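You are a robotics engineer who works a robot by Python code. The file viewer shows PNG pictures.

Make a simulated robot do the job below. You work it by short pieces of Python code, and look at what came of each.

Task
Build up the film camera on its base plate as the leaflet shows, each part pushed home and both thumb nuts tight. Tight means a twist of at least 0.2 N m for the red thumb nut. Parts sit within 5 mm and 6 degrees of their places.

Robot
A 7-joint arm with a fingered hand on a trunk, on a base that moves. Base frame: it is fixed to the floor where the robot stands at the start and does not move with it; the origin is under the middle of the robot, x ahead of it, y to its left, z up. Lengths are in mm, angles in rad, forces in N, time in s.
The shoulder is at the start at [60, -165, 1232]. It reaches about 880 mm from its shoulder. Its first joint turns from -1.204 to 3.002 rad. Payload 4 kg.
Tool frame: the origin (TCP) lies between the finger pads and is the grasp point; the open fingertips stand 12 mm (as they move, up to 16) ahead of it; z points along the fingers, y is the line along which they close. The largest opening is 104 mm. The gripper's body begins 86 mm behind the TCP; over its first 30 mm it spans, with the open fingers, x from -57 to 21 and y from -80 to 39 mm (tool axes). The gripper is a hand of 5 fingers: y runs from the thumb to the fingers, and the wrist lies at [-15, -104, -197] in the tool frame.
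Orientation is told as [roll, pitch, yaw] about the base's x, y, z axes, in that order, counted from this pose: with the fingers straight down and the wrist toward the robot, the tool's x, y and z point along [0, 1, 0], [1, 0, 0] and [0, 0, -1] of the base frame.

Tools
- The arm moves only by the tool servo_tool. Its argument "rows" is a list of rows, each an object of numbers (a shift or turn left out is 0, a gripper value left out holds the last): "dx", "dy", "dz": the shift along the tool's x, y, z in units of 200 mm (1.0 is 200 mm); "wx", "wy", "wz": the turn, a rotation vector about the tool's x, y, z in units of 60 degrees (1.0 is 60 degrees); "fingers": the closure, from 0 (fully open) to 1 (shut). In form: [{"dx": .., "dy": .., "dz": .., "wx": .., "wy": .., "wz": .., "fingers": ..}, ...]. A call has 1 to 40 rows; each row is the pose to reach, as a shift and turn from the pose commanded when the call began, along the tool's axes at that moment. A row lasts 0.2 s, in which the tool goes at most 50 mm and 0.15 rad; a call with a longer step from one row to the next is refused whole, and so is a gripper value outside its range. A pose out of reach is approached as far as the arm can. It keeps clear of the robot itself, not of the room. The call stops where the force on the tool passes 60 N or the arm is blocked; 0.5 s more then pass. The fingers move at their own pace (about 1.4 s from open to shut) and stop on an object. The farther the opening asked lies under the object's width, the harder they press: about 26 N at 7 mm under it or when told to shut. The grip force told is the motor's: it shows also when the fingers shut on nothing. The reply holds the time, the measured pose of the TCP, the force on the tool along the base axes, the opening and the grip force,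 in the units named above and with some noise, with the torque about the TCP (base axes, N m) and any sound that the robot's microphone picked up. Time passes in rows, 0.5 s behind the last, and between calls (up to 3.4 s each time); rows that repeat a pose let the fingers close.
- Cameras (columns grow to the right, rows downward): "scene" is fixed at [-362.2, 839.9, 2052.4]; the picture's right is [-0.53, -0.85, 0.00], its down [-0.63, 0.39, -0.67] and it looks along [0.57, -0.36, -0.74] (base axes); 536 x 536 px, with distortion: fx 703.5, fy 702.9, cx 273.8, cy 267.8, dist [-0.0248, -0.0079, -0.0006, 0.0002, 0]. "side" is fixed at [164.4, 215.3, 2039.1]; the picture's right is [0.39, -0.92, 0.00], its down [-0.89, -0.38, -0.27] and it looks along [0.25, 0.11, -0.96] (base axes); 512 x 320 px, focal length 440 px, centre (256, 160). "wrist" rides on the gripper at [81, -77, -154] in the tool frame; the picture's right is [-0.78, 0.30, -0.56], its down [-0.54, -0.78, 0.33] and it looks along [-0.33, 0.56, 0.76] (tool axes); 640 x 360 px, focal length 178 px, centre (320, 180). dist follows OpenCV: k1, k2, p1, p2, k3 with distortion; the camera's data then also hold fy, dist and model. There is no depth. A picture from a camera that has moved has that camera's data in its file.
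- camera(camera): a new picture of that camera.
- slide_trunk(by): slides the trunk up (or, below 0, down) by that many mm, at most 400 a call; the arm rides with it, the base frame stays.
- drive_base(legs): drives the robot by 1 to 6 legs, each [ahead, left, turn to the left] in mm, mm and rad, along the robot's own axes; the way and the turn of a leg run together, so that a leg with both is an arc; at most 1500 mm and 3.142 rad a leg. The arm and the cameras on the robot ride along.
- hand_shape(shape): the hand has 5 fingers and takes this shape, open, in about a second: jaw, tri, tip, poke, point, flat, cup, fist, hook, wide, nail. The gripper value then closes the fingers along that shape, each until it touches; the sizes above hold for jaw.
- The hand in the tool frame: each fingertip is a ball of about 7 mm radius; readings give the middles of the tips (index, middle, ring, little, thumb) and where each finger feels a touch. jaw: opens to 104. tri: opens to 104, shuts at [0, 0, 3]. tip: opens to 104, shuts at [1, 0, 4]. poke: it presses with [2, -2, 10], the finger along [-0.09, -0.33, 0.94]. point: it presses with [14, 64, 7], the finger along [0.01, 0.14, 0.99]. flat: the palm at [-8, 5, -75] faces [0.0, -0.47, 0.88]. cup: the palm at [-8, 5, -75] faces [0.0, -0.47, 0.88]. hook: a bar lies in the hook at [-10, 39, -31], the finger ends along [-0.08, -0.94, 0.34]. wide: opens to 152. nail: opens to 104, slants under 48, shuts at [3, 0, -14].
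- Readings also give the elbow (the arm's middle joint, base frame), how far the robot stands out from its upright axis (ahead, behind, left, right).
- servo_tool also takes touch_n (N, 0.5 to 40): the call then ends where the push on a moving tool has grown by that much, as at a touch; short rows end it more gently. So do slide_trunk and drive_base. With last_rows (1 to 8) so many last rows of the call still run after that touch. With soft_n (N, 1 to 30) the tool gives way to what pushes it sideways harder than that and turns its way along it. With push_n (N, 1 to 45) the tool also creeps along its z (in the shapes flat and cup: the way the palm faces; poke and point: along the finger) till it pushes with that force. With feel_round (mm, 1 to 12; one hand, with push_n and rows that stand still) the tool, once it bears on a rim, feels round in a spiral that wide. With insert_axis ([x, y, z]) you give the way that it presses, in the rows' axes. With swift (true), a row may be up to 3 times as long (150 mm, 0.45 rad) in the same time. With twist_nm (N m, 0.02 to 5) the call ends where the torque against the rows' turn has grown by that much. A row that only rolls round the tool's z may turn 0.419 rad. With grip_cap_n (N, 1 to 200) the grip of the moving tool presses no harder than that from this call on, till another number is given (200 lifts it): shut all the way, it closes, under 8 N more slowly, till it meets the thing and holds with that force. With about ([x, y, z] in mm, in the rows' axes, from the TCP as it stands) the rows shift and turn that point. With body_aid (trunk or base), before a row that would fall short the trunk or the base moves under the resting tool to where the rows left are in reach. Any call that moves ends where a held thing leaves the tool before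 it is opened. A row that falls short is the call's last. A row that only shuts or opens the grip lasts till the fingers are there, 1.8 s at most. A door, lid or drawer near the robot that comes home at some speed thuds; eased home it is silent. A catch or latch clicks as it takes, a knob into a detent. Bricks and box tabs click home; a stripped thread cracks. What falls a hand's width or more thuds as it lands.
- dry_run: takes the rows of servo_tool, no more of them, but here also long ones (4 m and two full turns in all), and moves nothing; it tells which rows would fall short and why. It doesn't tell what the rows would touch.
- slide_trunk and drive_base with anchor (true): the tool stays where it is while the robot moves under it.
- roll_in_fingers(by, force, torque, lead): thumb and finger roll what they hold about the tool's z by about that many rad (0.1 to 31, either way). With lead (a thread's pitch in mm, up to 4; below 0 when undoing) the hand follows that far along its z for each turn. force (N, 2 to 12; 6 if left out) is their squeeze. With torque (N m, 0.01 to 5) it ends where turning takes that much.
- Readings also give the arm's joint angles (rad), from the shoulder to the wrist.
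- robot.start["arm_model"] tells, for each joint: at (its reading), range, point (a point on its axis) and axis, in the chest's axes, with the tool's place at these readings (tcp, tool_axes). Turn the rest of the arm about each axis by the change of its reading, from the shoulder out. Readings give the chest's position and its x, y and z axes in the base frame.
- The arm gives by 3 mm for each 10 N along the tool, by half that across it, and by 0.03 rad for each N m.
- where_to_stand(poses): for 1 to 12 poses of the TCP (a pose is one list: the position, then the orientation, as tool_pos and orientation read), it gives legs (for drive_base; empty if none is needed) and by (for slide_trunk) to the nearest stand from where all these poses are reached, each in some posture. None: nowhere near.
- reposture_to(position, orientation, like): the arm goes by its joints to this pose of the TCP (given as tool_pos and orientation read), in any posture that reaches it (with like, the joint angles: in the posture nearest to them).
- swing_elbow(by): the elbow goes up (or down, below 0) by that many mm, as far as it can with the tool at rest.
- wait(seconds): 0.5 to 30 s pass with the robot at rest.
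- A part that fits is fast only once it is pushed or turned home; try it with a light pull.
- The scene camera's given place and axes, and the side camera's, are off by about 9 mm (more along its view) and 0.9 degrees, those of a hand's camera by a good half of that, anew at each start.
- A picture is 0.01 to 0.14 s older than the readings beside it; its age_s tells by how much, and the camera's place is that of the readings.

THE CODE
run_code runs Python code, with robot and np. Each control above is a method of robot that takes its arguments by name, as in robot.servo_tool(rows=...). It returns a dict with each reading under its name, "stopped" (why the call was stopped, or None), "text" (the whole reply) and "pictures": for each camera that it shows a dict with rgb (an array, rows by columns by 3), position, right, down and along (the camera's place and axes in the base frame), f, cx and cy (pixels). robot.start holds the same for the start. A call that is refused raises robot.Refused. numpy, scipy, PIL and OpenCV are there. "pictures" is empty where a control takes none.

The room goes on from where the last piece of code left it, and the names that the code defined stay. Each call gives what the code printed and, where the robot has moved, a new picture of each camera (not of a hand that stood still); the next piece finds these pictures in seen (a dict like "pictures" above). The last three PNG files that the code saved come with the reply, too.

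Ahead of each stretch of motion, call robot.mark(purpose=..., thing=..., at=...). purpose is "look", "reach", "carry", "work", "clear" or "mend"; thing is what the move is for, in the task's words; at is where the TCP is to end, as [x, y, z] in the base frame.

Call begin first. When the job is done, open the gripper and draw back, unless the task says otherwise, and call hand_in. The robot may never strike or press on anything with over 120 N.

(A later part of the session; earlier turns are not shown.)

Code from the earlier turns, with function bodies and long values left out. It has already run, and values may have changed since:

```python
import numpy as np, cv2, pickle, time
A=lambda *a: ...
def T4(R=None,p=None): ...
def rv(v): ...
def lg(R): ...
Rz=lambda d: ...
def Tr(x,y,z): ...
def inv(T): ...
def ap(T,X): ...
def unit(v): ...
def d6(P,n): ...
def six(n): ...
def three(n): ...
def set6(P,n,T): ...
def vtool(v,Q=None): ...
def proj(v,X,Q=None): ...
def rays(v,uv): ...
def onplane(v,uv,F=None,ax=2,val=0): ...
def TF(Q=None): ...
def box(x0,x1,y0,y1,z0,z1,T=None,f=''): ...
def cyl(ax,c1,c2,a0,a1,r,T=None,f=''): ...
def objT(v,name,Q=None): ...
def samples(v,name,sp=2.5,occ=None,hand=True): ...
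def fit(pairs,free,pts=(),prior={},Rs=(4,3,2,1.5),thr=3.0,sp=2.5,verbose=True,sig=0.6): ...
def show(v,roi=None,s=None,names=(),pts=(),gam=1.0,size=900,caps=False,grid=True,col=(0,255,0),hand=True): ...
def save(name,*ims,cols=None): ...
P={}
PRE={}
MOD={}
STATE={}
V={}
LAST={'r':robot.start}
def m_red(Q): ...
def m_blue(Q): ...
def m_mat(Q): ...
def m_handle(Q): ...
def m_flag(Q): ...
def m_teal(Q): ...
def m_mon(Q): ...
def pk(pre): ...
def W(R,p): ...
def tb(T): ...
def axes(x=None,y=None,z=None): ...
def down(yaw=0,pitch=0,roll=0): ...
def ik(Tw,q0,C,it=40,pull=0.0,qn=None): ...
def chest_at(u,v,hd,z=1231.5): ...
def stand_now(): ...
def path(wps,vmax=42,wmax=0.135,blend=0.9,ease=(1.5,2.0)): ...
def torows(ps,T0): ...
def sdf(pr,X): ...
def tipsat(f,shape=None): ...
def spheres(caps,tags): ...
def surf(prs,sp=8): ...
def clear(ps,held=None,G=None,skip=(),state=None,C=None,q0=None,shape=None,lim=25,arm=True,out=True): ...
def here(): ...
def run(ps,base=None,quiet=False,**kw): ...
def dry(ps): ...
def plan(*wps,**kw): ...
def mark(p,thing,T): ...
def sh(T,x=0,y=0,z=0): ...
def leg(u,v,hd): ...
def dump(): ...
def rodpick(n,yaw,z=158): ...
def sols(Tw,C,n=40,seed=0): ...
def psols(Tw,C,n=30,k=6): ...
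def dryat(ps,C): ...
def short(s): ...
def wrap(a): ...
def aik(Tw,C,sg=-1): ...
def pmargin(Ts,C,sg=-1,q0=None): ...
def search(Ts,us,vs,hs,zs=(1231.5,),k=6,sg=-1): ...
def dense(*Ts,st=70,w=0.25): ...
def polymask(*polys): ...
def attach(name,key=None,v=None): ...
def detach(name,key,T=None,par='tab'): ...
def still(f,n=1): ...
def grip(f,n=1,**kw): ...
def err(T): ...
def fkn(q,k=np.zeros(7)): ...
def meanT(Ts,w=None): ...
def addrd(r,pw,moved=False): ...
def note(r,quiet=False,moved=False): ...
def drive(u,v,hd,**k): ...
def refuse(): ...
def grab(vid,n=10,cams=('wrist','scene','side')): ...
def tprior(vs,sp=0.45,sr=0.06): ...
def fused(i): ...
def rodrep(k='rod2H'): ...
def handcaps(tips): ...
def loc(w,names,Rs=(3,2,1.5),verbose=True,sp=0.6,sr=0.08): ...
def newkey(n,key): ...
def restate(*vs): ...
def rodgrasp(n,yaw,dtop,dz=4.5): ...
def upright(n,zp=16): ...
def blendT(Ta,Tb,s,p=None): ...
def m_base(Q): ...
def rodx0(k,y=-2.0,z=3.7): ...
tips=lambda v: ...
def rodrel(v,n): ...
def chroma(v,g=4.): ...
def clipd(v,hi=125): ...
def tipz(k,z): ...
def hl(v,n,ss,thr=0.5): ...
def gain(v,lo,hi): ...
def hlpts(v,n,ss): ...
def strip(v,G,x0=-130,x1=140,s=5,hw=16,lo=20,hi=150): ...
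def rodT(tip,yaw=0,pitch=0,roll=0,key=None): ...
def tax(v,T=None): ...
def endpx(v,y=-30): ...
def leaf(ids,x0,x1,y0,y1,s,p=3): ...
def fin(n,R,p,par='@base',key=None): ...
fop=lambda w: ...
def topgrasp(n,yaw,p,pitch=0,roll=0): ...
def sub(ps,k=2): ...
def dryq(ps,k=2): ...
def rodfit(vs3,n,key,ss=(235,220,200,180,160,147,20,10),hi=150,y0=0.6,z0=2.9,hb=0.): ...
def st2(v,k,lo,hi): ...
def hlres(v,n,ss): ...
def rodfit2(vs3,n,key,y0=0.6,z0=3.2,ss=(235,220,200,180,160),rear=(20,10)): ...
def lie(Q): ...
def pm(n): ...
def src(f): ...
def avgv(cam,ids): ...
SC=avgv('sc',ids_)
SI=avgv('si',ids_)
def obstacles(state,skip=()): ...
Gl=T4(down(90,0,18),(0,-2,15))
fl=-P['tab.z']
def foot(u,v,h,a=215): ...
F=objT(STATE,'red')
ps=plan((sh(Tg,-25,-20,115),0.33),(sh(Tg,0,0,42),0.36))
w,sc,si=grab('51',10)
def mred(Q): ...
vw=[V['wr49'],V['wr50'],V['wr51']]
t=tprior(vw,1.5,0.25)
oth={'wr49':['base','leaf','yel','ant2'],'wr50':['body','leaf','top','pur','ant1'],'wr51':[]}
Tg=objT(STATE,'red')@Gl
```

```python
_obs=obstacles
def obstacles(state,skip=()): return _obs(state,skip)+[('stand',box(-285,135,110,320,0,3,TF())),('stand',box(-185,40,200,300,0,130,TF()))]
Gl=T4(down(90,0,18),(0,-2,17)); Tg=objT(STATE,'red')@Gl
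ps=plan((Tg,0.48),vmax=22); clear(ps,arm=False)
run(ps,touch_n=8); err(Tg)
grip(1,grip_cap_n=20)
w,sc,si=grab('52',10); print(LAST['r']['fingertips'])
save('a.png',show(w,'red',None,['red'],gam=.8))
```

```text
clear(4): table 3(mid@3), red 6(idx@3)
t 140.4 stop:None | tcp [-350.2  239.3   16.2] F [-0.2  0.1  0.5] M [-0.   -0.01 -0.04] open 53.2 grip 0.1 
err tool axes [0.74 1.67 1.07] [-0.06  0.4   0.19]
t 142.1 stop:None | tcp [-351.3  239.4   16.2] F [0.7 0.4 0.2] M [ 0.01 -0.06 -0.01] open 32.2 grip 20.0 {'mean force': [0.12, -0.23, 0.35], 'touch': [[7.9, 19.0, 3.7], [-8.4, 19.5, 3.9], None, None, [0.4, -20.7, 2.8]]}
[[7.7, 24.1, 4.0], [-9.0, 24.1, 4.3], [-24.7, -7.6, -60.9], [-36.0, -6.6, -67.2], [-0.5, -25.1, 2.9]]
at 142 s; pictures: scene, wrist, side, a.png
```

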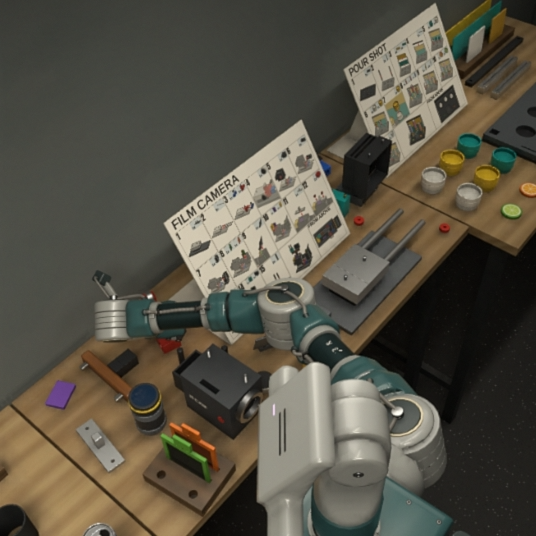

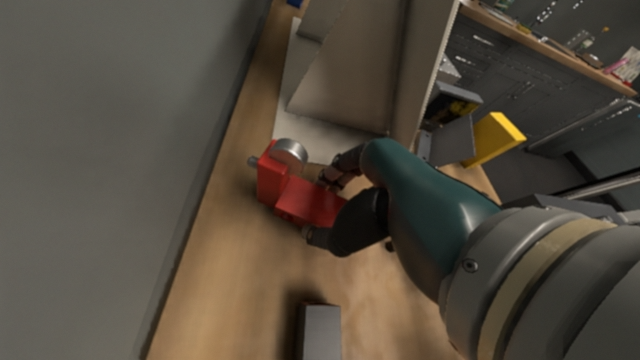

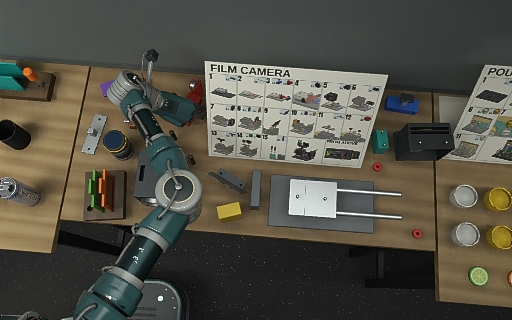

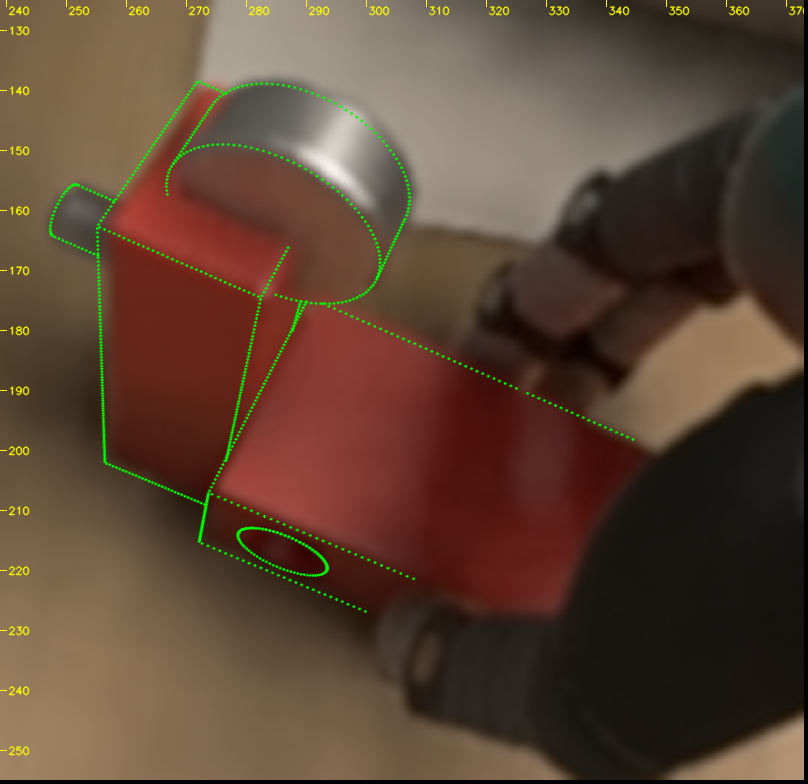

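```python
loc(w,['red'],sp=1.5,sr=.15); attach('red'); G0=d6(P,'redH'); print(inv(G0)[:3,3],np.degrees(lg(inv(Gl)@inv(G0))))
def seenby(n,z=20):
    out=[]
    for k,v in V.items():
        if k[:2]!='wr' or v['state'].get(n)!=STATE[n]: continue
        q=samples(v,n)
        if q is not None: out.append((k,len(q['I'])))
    return out
print(seenby('blue')); print(seenby('mat')); print(seenby('teal'))
ids_=['43','44','45','46','47','48','49','50','51','52']
SC=avgv('sc',ids_); SI=avgv('si',ids_)
save('a.png',*[show(v,'blue',None,['blue'],size=400,gam=.7) for v in [SC,SI,V['wr10'],V['wr31'],V['wr32'],V['wr51']]],cols=3)
save('b.png',*[show(v,'mat',None,['mat'],size=420,gam=.6) for v in [SC,SI,V['wr10'],V['wr31'],V['wr32'],V['wr20']]],cols=3)
```

```text
loc [ 0.91 -0.86 -0.26  0.05 -0.02 -0.  ]
[ 0.27 -3.56 16.74] [0.03 0.35 0.1 ]
[('wr0', 13), ('wr10', 51), ('wr11', 76), ('wr12', 81), ('wr13', 78), ('wr14', 78), ('wr150', 78), ('wr151', 78), ('wr16', 76), ('wr17', 69), ('wr18', 70), ('wr19', 65), ('wr20', 39), ('wr21', 39), ('wr22', 40), ('wr23', 41), ('wr24', 41), ('wr25', 17), ('wr31', 45), ('wr32', 4), ('wr38', 67), ('wr39', 75), ('wr40', 70), ('wr41', 80), ('wr42', 82), ('wr43', 83), ('wr44', 79), ('wr45', 75), ('wr46', 75), ('wr49', 23), ('wr51', 61), ('wr52', 13)]
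[('wr10', 440), ('wr11', 441), ('wr12', 440), ('wr13', 436), ('wr14', 436), ('wr150', 436), ('wr151', 436), ('wr16', 436), ('wr17', 428), ('wr18', 425), ('wr19', 420), ('wr20', 140), ('wr21', 136), ('wr22', 144), ('wr23', 127), ('wr24', 128), ('wr25', 12), ('wr26', 2), ('wr27', 3), ('wr28', 1), ('wr31', 856), ('wr32', 443), ('wr38', 378), ('wr39', 331), ('wr40', 338), ('wr41', 323), ('wr42', 423), ('wr43', 420), ('wr44', 311), ('wr45', 284), ('wr46', 219), ('wr47', 27), ('wr48', 36), ('wr49', 283), ('wr50', 198), ('wr51', 23), ('wr52', 4)]
[('wr10', 136), ('wr11', 144), ('wr12', 144), ('wr13', 144), ('wr14', 144), ('wr150', 144), ('wr151', 144), ('wr16', 144), ('wr17', 144), ('wr18', 143), ('wr19', 143), ('wr20', 135), ('wr21', 132), ('wr22', 135), ('wr23', 131), ('wr24', 134), ('wr25', 101), ('wr26', 15), ('wr27', 10), ('wr28', 18), ('wr31', 143), ('wr32', 120), ('wr38', 160), ('wr39', 161), ('wr40', 157), ('wr41', 158), ('wr42', 160), ('wr43', 160), ('wr44', 161), ('wr45', 158), ('wr46', 135), ('wr49', 60), ('wr50', 3), ('wr51', 92), ('wr52', 48)]
at 142 s; pictures: a.png, b.png
```

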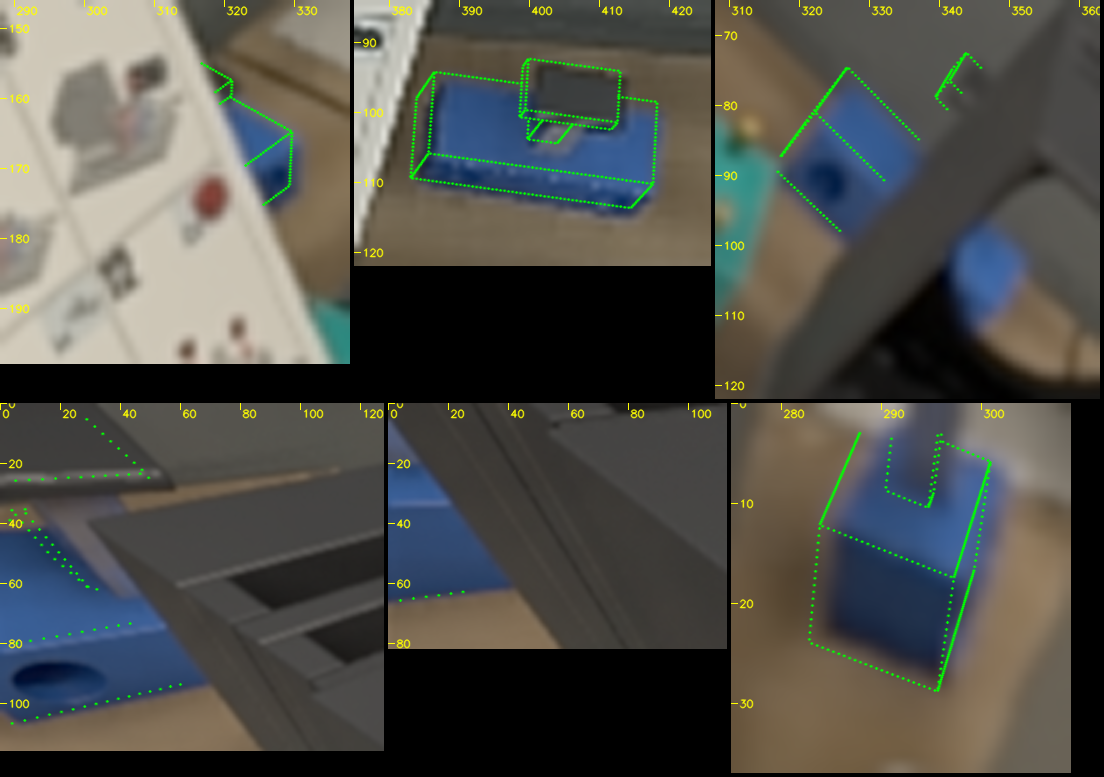

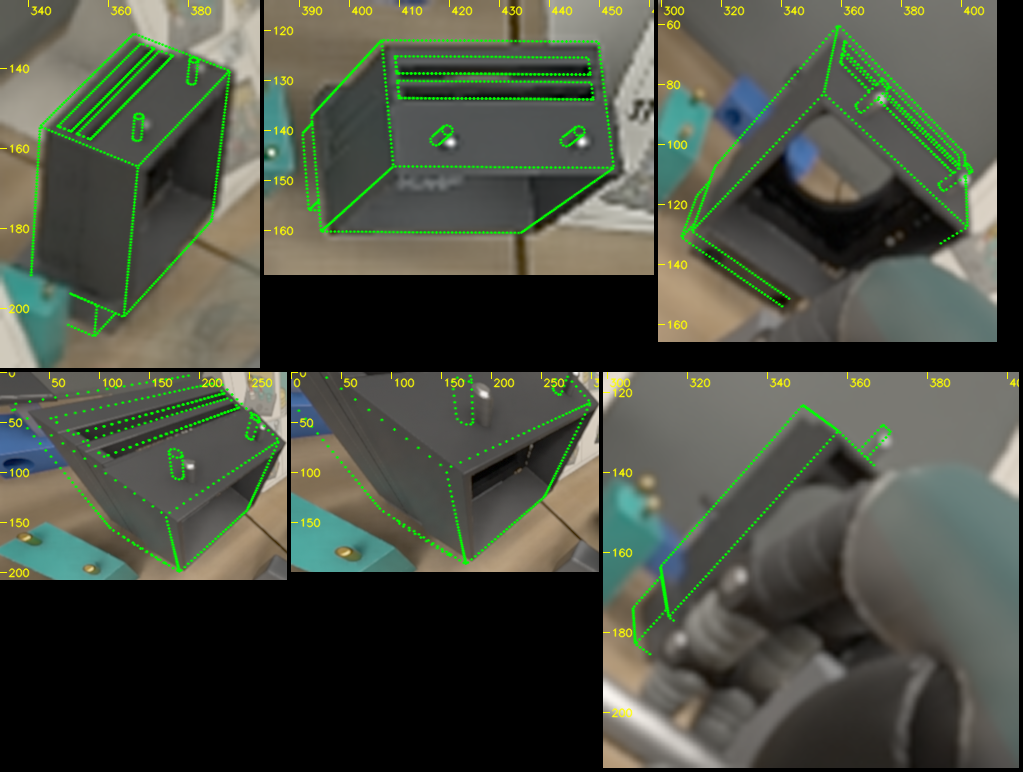

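```python
P.update({'u.a':18,'u.b':44,'u.h':24,'u.pa':6,'u.pb':6,'u.z0':54,'u.z1':60,'u.sa':10,'u.sb':15,'blue0.x':246.5,'blue0.y':298})
def mblue(Q):
    return [box(-Q['u.a'],Q['u.a'],-Q['u.b'],Q['u.b'],0,Q['u.h']),box(-Q['u.pa'],Q['u.pa'],-Q['u.pb'],Q['u.pb'],Q['u.h'],Q['u.z0'],f='s'),box(-Q['u.sa'],Q['u.sa'],-Q['u.sb'],Q['u.sb'],Q['u.z0'],Q['u.z1'])]+\
           [cyl('x',y,Q['r.hz'],x,x,7.9,f='s') for y in(-30,30) for x in(-Q['u.a']-.01,Q['u.a']+.01)]
MOD['blue']=mblue
vs=[SC,SI,V['wr10'],V['wr31'],V['wr42'],V['wr51']]
fit([(v,['blue']) for v in vs],three('blue0')+['u.a','u.b','u.pa','u.pb','u.z0','u.z1','u.sa','u.sb'],Rs=(3,2,1.5),sp=1.5,prior={'u.pa':(6,1),'u.pb':(6,1),'u.z0':(54,3),'u.z1':(60,3)})
save('a.png',*[show(v,'blue',None,['blue'],size=400,gam=.7) for v in vs],cols=3)
save('b.png',show(gain(V['wr31'],10,130),(0,0,320,220),4))
save('c.png',*[show(gain(V[k],10,130),'mat',None,size=560) for k in('wr11','wr42')],show(gain(SC,5,90),'mat',None,size=560),show(gain(SI,5,110),'mat',None,size=560),cols=2)
```

```text
n 742 med|e| 0.37 blue0.x=247.92(0.25) blue0.y=296.71(0.21) blue0.rz=-96.51(0.40) u.a=18.06(0.19) u.b=43.72(0.35) u.pa=6.01(0.98) u.pb=5.87(0.68) u.z0=58.55(0.44) u.z1=63.82(0.38) u.sa=11.13(0.38) u.sb=17.61(0.37)
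at 142 s; pictures: a.png, b.png, c.png
```

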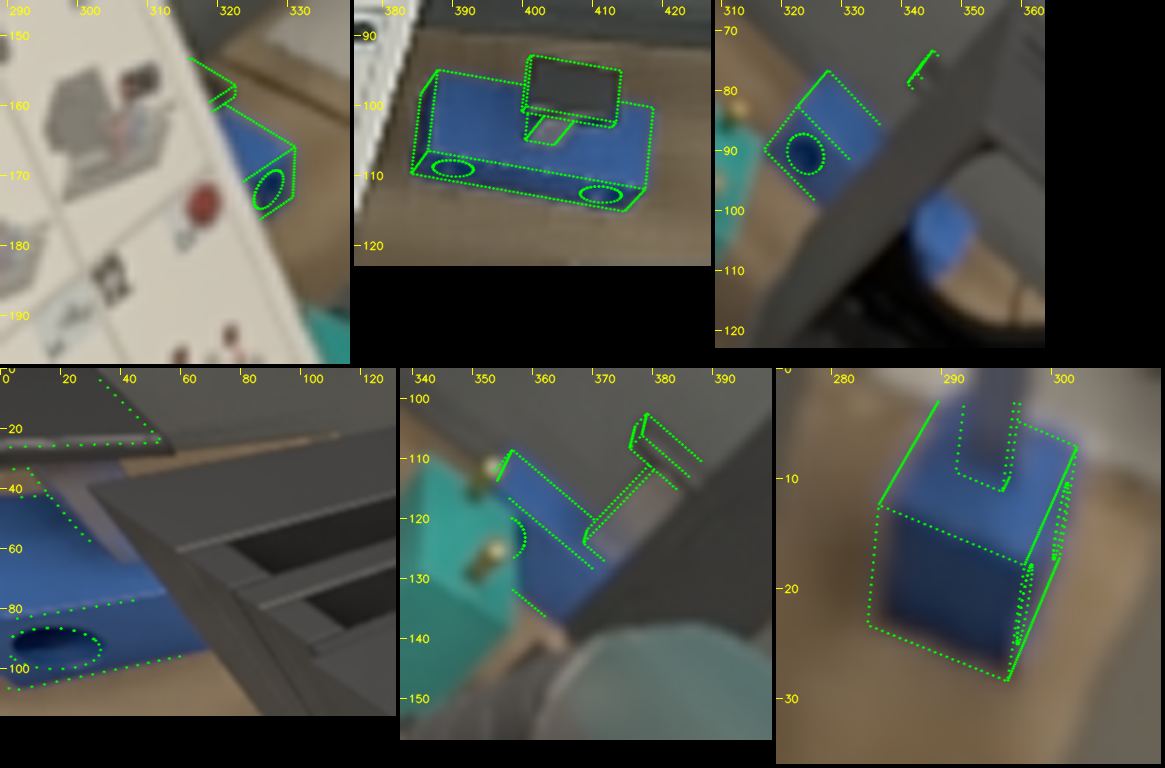

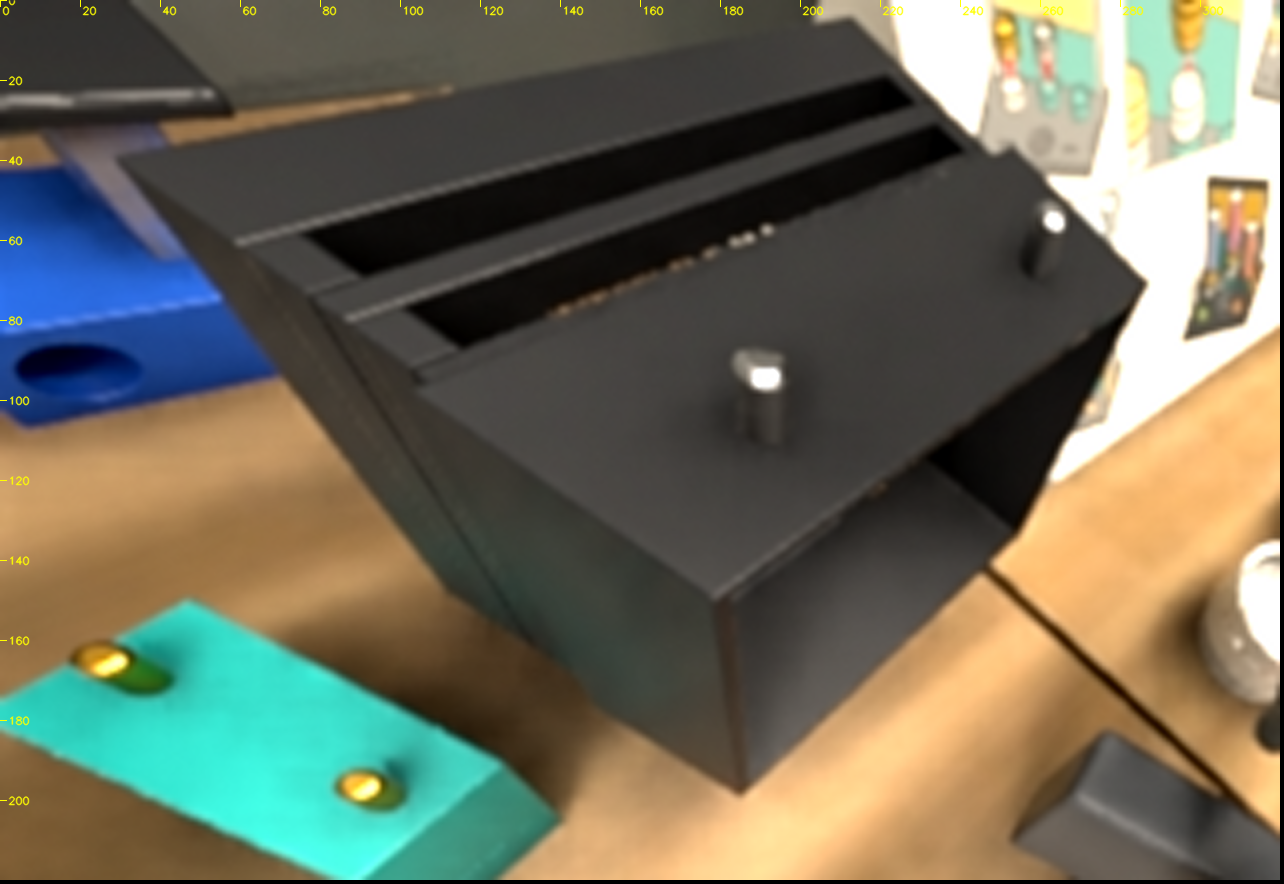

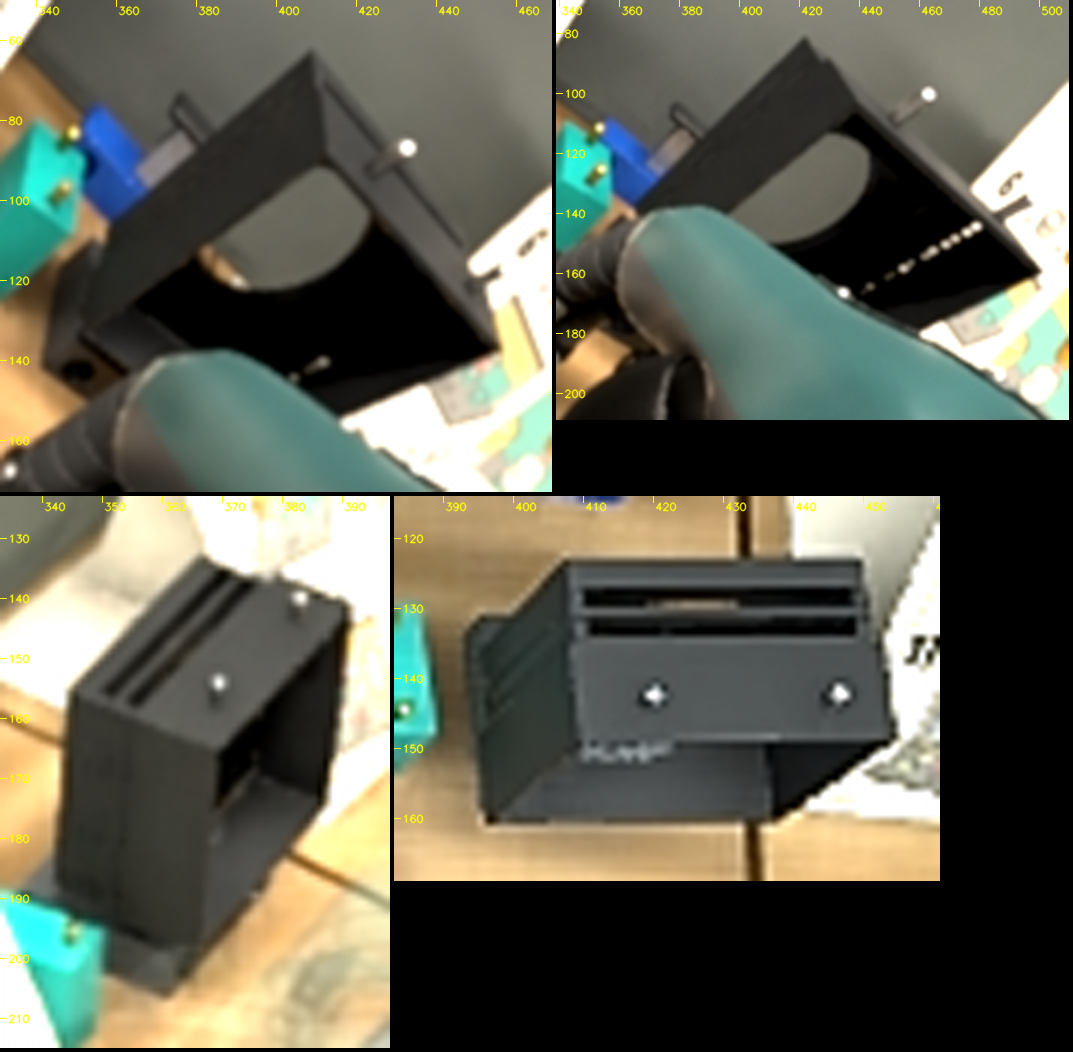

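```python
BF=objT(STATE,'base')
Tp=[BF@Tr(x,0,40.6)@G0_ for G0_ in [inv(G0)] for x in (270,180,95)]
for yaw,roll in [(180,0),(180,10),(180,-10),(0,0),(0,10),(0,20)]:
    Gb=T4(down(yaw,0,roll),(0,0,16)); Tb=objT(STATE,'blue')@Gb; print(yaw,roll,end=' ')
    clear([(Tb,0),(sh(Tb,0,0,60),0),(sh(Tb,0,0,120),0)],arm=False,lim=40)
Gb=T4(down(180,0,0),(0,0,16)); Tb=objT(STATE,'blue')@Gb
Tq=[BF@Tr(x,0,40.6)@T4(down(0,0,0),(0,0,16)) for x in (270,118)]
res=[]
for u in range(-150,250,50):
  for v in (-500,-450,-400):
    for h in (70,85,100):
      C=chest_at(u,v,h,1220); m=[pmargin(Tp,C),pmargin([sh(Tb,0,0,170),Tb],C),pmargin(Tq,C)]; res.append((min(m),u,v,h,np.round(m,2)))
for r in sorted(res,key=lambda r:-r[0])[:10]: print(r)
```

```text
180 0 clear(3): leaf2 -21(wrist@1), mat 0(cam@0), wall 3(palm@0), table 4(mid@0), blue 5(idx@0), next 34(thumb@0)
180 10 clear(3): wall -22(wrist@0), leaf2 -4(wrist@1), table 3(mid@0), blue 5(idx@0), mat 26(cam@0), next 34(thumb@0)
180 -10 clear(3): leaf2 -19(wrist@0), mat -18(cam@0), blue -2(ring@0), table 4(idx@0), wall 15(lit@0), next 34(thumb@0)
0 0 clear(3): wall -54(cam@0), leaf -6(wrist@1), table 4(mid@0), blue 5(idx@0), next 33(mid@0)
0 10 clear(3): leaf -37(wrist@1), wall -26(cam@0), table 3(mid@0), blue 5(idx@0), mat 30(palm@0), next 33(mid@0)
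0 20 clear(3): leaf -40(wrist@0), table 1(mid@0), wall 4(cam@0), blue 5(thumb@0), mat 18(palm@0), next 32(mid@0)
(np.float64(-0.0050677670189949175), 50, -400, 100, array([ 0.55,  0.1 , -0.01]))
(np.float64(-0.006806522469152032), 200, -400, 100, array([ 0.56,  0.24, -0.01]))
(np.float64(-0.029340505439112707), 100, -400, 100, array([ 0.56,  0.18, -0.03]))
(np.float64(-0.03490241015686335), 0, -400, 100, array([ 0.56, -0.02, -0.03]))
(np.float64(-0.035301557189731714), 150, -400, 100, array([ 0.56,  0.23, -0.04]))
(np.float64(-0.10131521729735482), 200, -400, 85, array([ 0.71, -0.1 ,  0.13]))
(np.float64(-0.10685733406173294), 150, -400, 85, array([ 0.72, -0.11,  0.1 ]))
(np.float64(-0.1432427191942575), 100, -400, 85, array([ 0.71, -0.14,  0.09]))
(np.float64(-0.156507951284154), -50, -400, 100, array([ 0.59, -0.16, -0.03]))
(np.float64(-0.1616206274599506), 200, -450, 100, array([ 0.75, -0.16,  0.14]))
at 142 s; pictures: none, as the robot has not moved
```

```python
pm('leaf2')
def wallpts(vv,z): return [ap(TF(),[u,vv,z]) for u in range(-1500,4000,150)]
save('a.png',show(gain(V['wr49'],0,90),(320,0,640,200),4,['leaf2'],pts=wallpts(355,fl)+wallpts(450,fl)))
save('b.png',show(gain(V['wr51'],20,130),(130,0,330,360),3,pts=[ap(TF(),[u,352,0]) for u in range(-600,400,50)]),show(gain(V['wr0'],0,90),(400,60,640,260),3,['leaf2'],pts=wallpts(355,fl)))
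save('c.png',show(gain(SI,10,200),(370,50,512,170),6,['leaf2','leaf']),show(V['wr31'],(170,0,420,200),3,['leaf2']))
```

```text
leaf2 leaf20 [375.6 145.    4.6] [60.1  0.   0. ]
   box [  0.  421.4   0.  301.   -2.    0. ]
at 142 s; pictures: a.png, b.png, c.png
```

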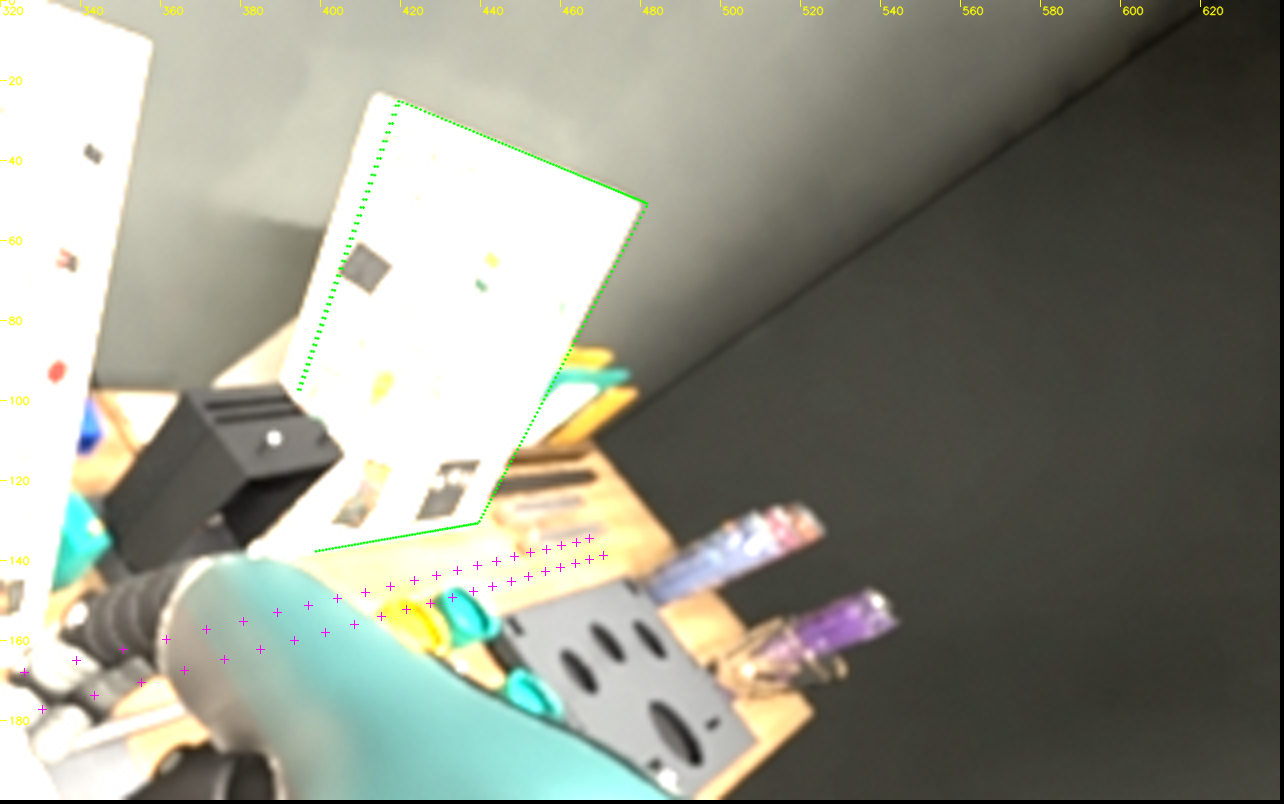

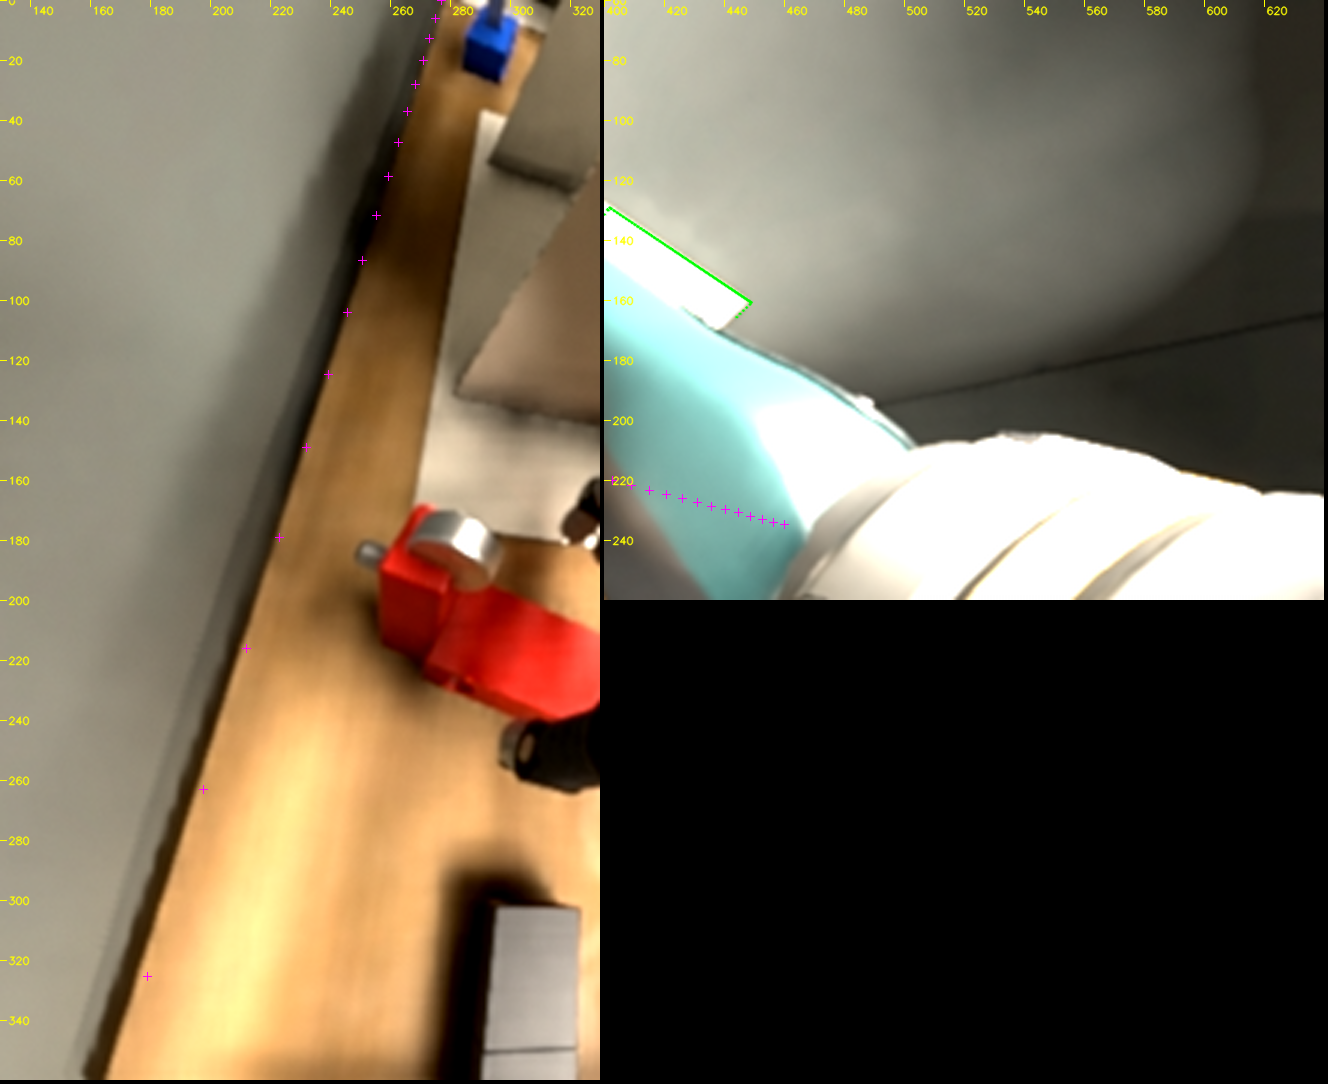

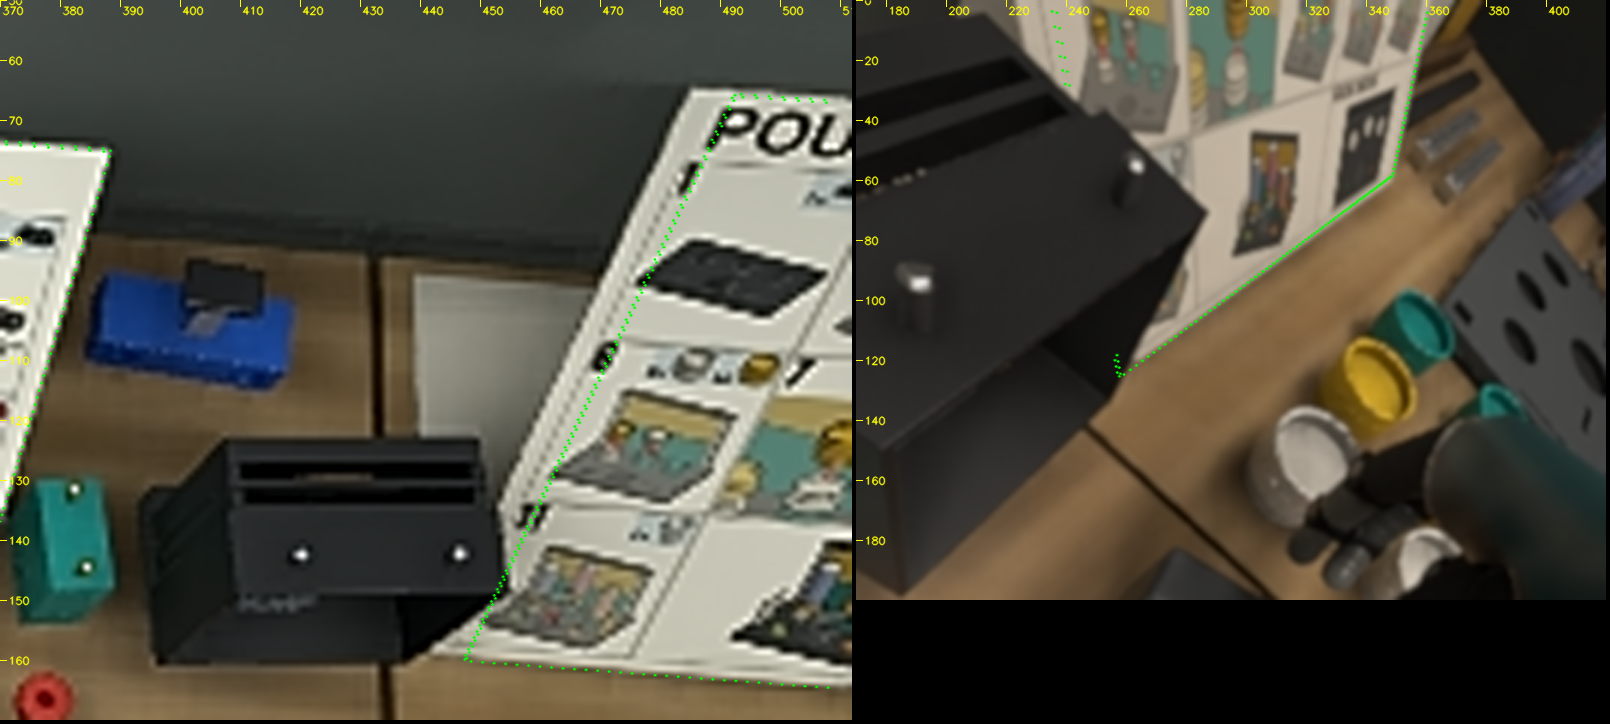

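```python
def vzline(obs):
    M=[];b=[]
    for v,uv in obs:
        o,d=rays(v,uv); o=ap(inv(TF()),o); d=TF()[:3,:3].T@d; n=unit([-d[2],d[1]]); M.append(n); b.append(n@o[1:])
    x=np.linalg.lstsq(np.array(M),np.array(b),rcond=None)[0]; return x,np.array(M)@x-b
im=V['wr51']['img'].astype(float).mean(-1)
for r in (340,280,220): 
    x0=int(proj(V['wr51'],ap(TF(),[-400,352,0]))[0]); pr=im[r]; 
    xs=np.arange(140,230); print(r,[(x,int(pr[x])) for x in xs if abs(x-{340:161,280:183,220:205}[r])<11])
im=SI['img'].astype(float).mean(-1); print([(y,int(im[y,398:403].mean())) for y in range(80,94)]); print([(y,int(im[y,158:163].mean())) for y in range(62,77)])
P.update({'l2.w':436,'l2.h':301,'leaf20.x':361})
MOD['leaf2']=lambda Q:[box(0,Q['l2.w'],0,Q['l2.h'],-2,0)]
fit([(v,['leaf2']) for v in (SC,SI,V['wr49'],V['wr31'],V['wr11'])],['leaf20.x','leaf20.y','l2.w','l2.h','leaf20.rx'],Rs=(4,3,2))
```

```text
340 [(np.int64(151), 89), (np.int64(152), 89), (np.int64(153), 89), (np.int64(154), 89), (np.int64(155), 88), (np.int64(156), 85), (np.int64(157), 81), (np.int64(158), 78), (np.int64(159), 79), (np.int64(160), 79), (np.int64(161), 78), (np.int64(162), 72), (np.int64(163), 58), (np.int64(164), 42), (np.int64(165), 35), (np.int64(166), 33), (np.int64(167), 33), (np.int64(168), 32), (np.int64(169), 34), (np.int64(170), 48), (np.int64(171), 73)]
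280 [(np.int64(173), 83), (np.int64(174), 81), (np.int64(175), 77), (np.int64(176), 74), (np.int64(177), 72), (np.int64(178), 73), (np.int64(179), 74), (np.int64(180), 74), (np.int64(181), 74), (np.int64(182), 68), (np.int64(183), 57), (np.int64(184), 46), (np.int64(185), 39), (np.int64(186), 35), (np.int64(187), 34), (np.int64(188), 34), (np.int64(189), 48), (np.int64(190), 73), (np.int64(191), 91), (np.int64(192), 94), (np.int64(193), 94)]
220 [(np.int64(195), 61), (np.int64(196), 58), (np.int64(197), 58), (np.int64(198), 59), (np.int64(199), 58), (np.int64(200), 58), (np.int64(201), 58), (np.int64(202), 56), (np.int64(203), 51), (np.int64(204), 44), (np.int64(205), 36), (np.int64(206), 30), (np.int64(207), 32), (np.int64(208), 49), (np.int64(209), 72), (np.int64(210), 83), (np.int64(211), 84), (np.int64(212), 82), (np.int64(213), 80), (np.int64(214), 79), (np.int64(215), 79)]
[(80, 43), (81, 44), (82, 44), (83, 41), (84, 41), (85, 34), (86, 33), (87, 36), (88, 36), (89, 33), (90, 49), (91, 50), (92, 50), (93, 39)]
[(62, 73), (63, 73), (64, 72), (65, 70), (66, 65), (67, 59), (68, 61), (69, 63), (70, 61), (71, 56), (72, 86), (73, 82), (74, 86), (75, 92), (76, 95)]
n 870 med|e| 0.29 leaf20.x=358.28(0.41) leaf20.y=144.92(0.14) l2.w=421.59(0.56) l2.h=299.75(0.12) leaf20.rx=59.69(0.04)
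at 142 s; pictures: none, as the robot has not moved
```

```python
w51=V['wr51']
print(vzline([(w51,(163.5,340.5)),(w51,(183.7,280.5)),(w51,(204.3,220.5)),(SI,(400.5,85)),(SI,(160.5,66.8))]))
print(vzline([(w51,(156.8,340.5)),(w51,(175.3,280.5)),(SI,(400.5,85)),(SI,(160.5,66.8))]))
print(vzline([(w51,(171,340.5)),(w51,(190,280.5)),(w51,(209,220.5)),(SI,(400.5,90)),(SI,(160.5,72))]))
P.update({'u.z0':58.5,'u.z1':64})
def minclear(ps,**k):
    b=clear(ps,arm=False,lim=60,out=False,**k); return b
res=[]
for yaw,f,name in [(180,0.,'A+'),(0,0.,'A-'),(90,0.5,'B')]:
  for pitch in ((-8,-4,0,4,8) if name!='B' else (-14,-7,0,7,14)):
    for roll in (-20,-10,-5,0,5,10,20):
        Gb=T4(down(yaw,pitch,roll),(0,0,17)); Tb=objT(STATE,'blue')@Gb
        b=minclear([(Tb,f),(Tb@Tr(0,0,-40),f)]); m={k:round(v[0]) for k,v in b.items() if k in('wall','mat','leaf','leaf2','blue')}
        res.append((min(v for k,v in m.items() if k!='blue'),name,pitch,roll,m))
for r in sorted(res,key=lambda r:-r[0])[:14]: print(r)
```

```text
(array([346.74,  41.23]), array([-0.65, -0.18,  0.77,  1.81, -1.75]))
(array([362.46,  10.29]), array([ 0.66, -0.73,  1.86, -1.8 ]))
(array([358.39, -14.41]), array([-0.48, -0.06,  0.51,  1.51, -1.48]))
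(4, 'B', -7, 10, {'leaf': 32, 'blue': 6, 'mat': 10, 'leaf2': 27, 'wall': 4})
(3, 'B', -7, 5, {'leaf': 17, 'blue': 3, 'mat': 14, 'leaf2': 43, 'wall': 3})
(2, 'B', -7, 0, {'leaf': 4, 'blue': -1, 'mat': 17, 'leaf2': 59, 'wall': 2})
(1, 'B', -7, -10, {'leaf': 3, 'blue': -9, 'mat': 21, 'wall': 1})
(-1, 'B', -7, -5, {'leaf': -1, 'blue': -5, 'mat': 19, 'wall': 2})
(-3, 'B', -7, 20, {'leaf': 58, 'blue': 6, 'mat': 1, 'leaf2': -3, 'wall': 5})
(-4, 'B', -14, 5, {'leaf': 30, 'blue': 3, 'mat': 33, 'leaf2': 39, 'wall': -4})
(-4, 'B', -14, 10, {'leaf': 43, 'blue': 4, 'mat': 29, 'leaf2': 22, 'wall': -4})
(-5, 'B', -14, -5, {'leaf': 17, 'blue': -5, 'mat': 39, 'wall': -5})
(-5, 'B', -14, 0, {'leaf': 20, 'blue': -1, 'mat': 36, 'leaf2': 56, 'wall': -5})
(-5, 'B', 0, 0, {'leaf': -5, 'blue': -1, 'mat': -3, 'wall': 10})
(-5, 'B', 0, 5, {'leaf': 12, 'blue': 3, 'mat': -5, 'leaf2': 49, 'wall': 11})
(-6, 'A+', -8, 0, {'blue': 5, 'mat': 11, 'leaf2': -6, 'wall': 1})
(-6, 'B', -14, -10, {'leaf': 21, 'blue': -9, 'mat': 40, 'wall': -6})
at 142 s; pictures: none, as the robot has not moved
```

```python
Gb=T4(down(90,-6,8),(0,0,17)); Tb=objT(STATE,'blue')@Gb
Tq=[BF@Tr(x,0,40.6)@Gb for x in (270,130)]
res=[]
for u in range(-100,300,50):
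  for v in (-500,-470,-440,-410):
    for h in (75,90,105):
      C=chest_at(u,v,h,1220); m=[pmargin(Tp,C),pmargin([sh(Tb,0,-20,150),Tb],C),pmargin(Tq,C)]; res.append((round(min(m),2),u,v,h,np.round(m,2)))
for r in sorted(res,key=lambda r:-r[0])[:12]: print(r)
```

```text
(np.float64(0.57), 0, -410, 90, array([0.62, 0.6 , 0.57]))
(np.float64(0.57), 100, -410, 90, array([0.7 , 0.69, 0.57]))
(np.float64(0.57), 150, -410, 90, array([0.7 , 0.68, 0.57]))
(np.float64(0.56), 50, -410, 90, array([0.69, 0.66, 0.56]))
(np.float64(0.56), 200, -410, 90, array([0.7 , 0.64, 0.56]))
(np.float64(0.56), 250, -410, 90, array([0.7 , 0.56, 0.58]))
(np.float64(0.54), 0, -440, 105, array([0.61, 0.64, 0.54]))
(np.float64(0.54), 150, -440, 105, array([0.65, 0.78, 0.54]))
(np.float64(0.53), -50, -440, 105, array([0.55, 0.53, 0.59]))
(np.float64(0.53), 100, -470, 105, array([0.69, 0.53, 0.64]))
(np.float64(0.53), 150, -470, 105, array([0.77, 0.53, 0.65]))
(np.float64(0.53), 250, -440, 105, array([0.66, 0.68, 0.53]))
at 142 s; pictures: none, as the robot has not moved
```

```python
def holdT(n,R,p): return W(R,p)@inv(d6(P,STATE[n]))
Ro=tb(objT(STATE,'red')) if False else None
T1=sh(here(),-8,-8,70); T2=holdT('red',Rz(200),(-375,170,150)); T3=holdT('red',Rz(265),(-355,20,175))
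ps=plan((T1,1,30),(T2,1),(T3,1)); ps=[(T,None) for T,f in ps]
LAST['usetips']=True
clear(ps,held='red'); s_=dryq(ps); print(s_)
Tpl=BF@Tr(80,0,40.6)@inv(G0)
if s_=='OK':
    mark('carry','red follow-focus',Tpl); run(ps)
    w,sc,si=grab('53',10); 
    loc(w,['body','leaf','yel','mon','ant1','ant2','base'],Rs=(5,3,2,1.5),sp=3,sr=.4)
    fit([(w,['red'])],six('redH'),prior={k:(P[k],1. if i<3 else 2.) for i,k in enumerate(six('redH'))},Rs=(3,2,1.5),sp=1.5)
    print(np.round((inv(G0)@d6(P,'redH'))[:3,3],2),np.degrees(lg(inv(G0)@d6(P,'redH'))))
    save('a.png',show(w,'red',None,['red'],gam=.8))
```

```text
clear(18): table* 10(HELD@0), table 12(mid@0) | ik err 0.001, margins [0.98 0.89 0.66 0.23 1.55 0.22 0.3 ], qend [ 1.99  1.59 -1.88  2.29  1.31 -1.02  1.01]
OK
t 146.2 stop:None | tcp [-357.2   20.   191.6] F [ 1.2  0.7 -1.5] M [-0.02 -0.06 -0.02] open 31.7 grip 20.0 {'touch': [[9.0, 18.8, 4.1], [-8.3, 18.8, 4.0], None, None, [-0.3, -21.6, 2.5]]}
loc [ 1.63 -1.41 -0.61  0.07 -0.02  0.05]
n 401 med|e| 0.34 redH.x=-8.50(0.15) redH.y=-0.08(0.23) redH.z=14.68(0.47) redH.rx=-113.54(0.25) redH.ry=120.82(0.27) redH.rz=-16.56(0.28)
[ 0.37 -0.12  0.13] [-0.85 -0.92  3.62]
at 146 s; pictures: scene, wrist, side, a.png
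```

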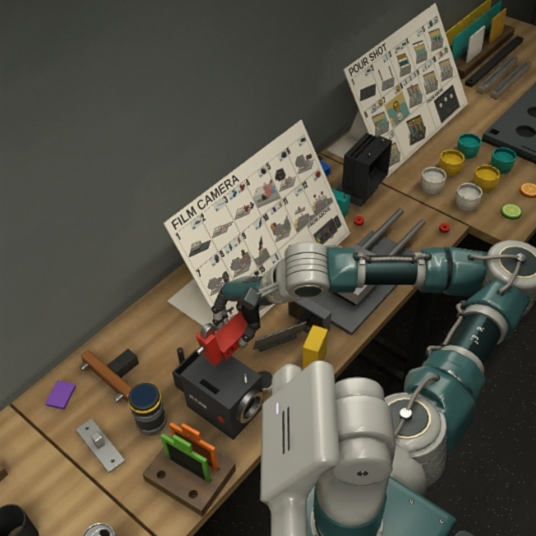

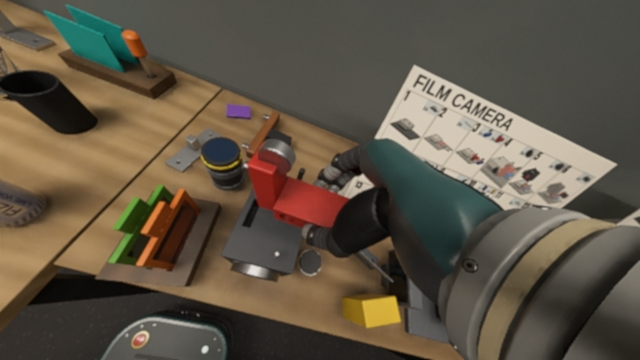

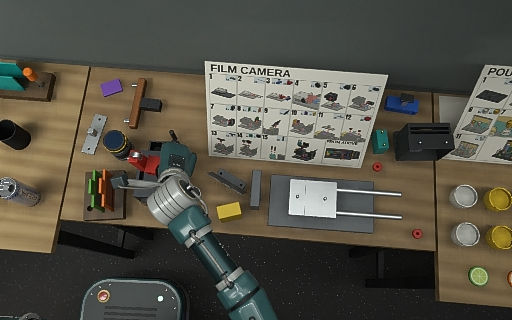

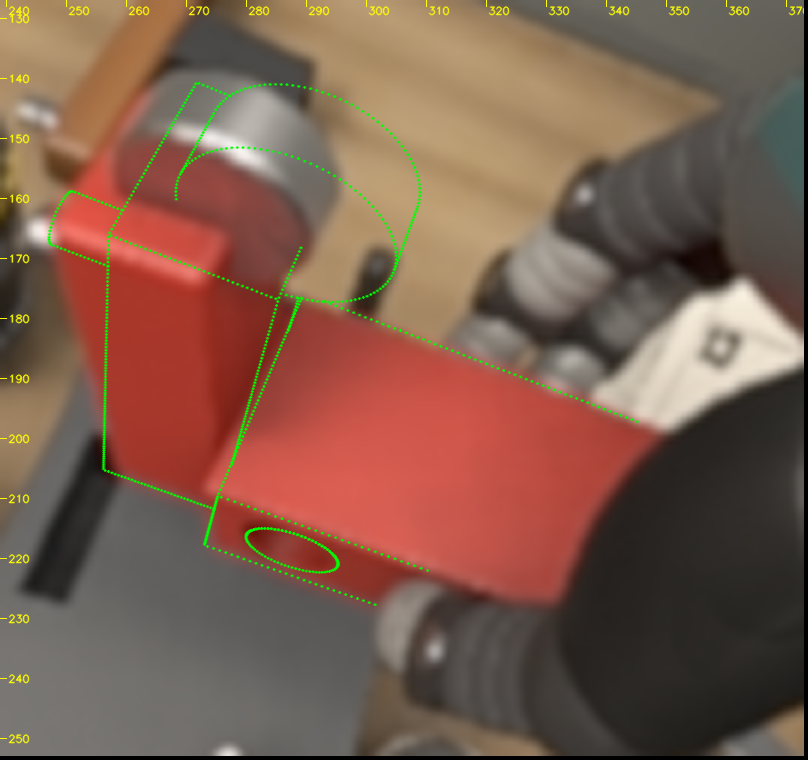

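```python
def inhand(n,views,G,sp=1.,sr=(3,8,2),starts=((0,0,0),),Rs=(4,3,2,1.5),pr={},extra=[],verbose=True):
    "fit the held part as a small shift and turn about the TCP (tool axes) from G"
    key=STATE[n]; PRE[key]=G; best=None; views=views if isinstance(views,list) else [views]
    for s0 in starts:
        set6(P,key,T4(rv(np.radians(s0))))
        sp3=sp if np.ndim(sp) else (sp,)*3
        prior={k:(0,sp3[i]) if i<3 else (s0[i-3],sr[i-3]) for i,k in enumerate(six(key))}; prior.update(pr)
        fit([(v,[n]) for v in views],six(key)+list(pr),prior=prior,Rs=Rs,sp=1.5,verbose=False,extra=extra)
        sc=sum((s['w']*np.exp(-(s['off']/0.6)**2)).sum() for s in fit.SS)
        if best is None or sc>best[0]: best=(sc,[P[k] for k in six(key)],[fit.sd[k] for k in six(key)])
    for k,a in zip(six(key),best[1]): P[k]=a
    if verbose: print('inhand',A(*best[1]),'sd',A(*best[2]),'score %.0f'%best[0])
    return held(n)
def held(n): return d6(P,STATE[n])@PRE.get(STATE[n],np.eye(4))
def holdT(n,R,p): return W(R,p)@inv(held(n))
G1=inhand('red',w,G0,starts=[(0,a,0) for a in(-12,-6,0,6,12)])
save('a.png',show(w,'red',None,['red'],gam=.8),show(sc,'red',None,['red'],gam=.8,size=500))
```

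```text
inhand [ 0.86 -0.64 -0.34  0.2  -8.01 -0.15] sd [0.1  0.23 0.43 0.2  0.21 0.17] score 221
at 146 s; pictures: a.png
```

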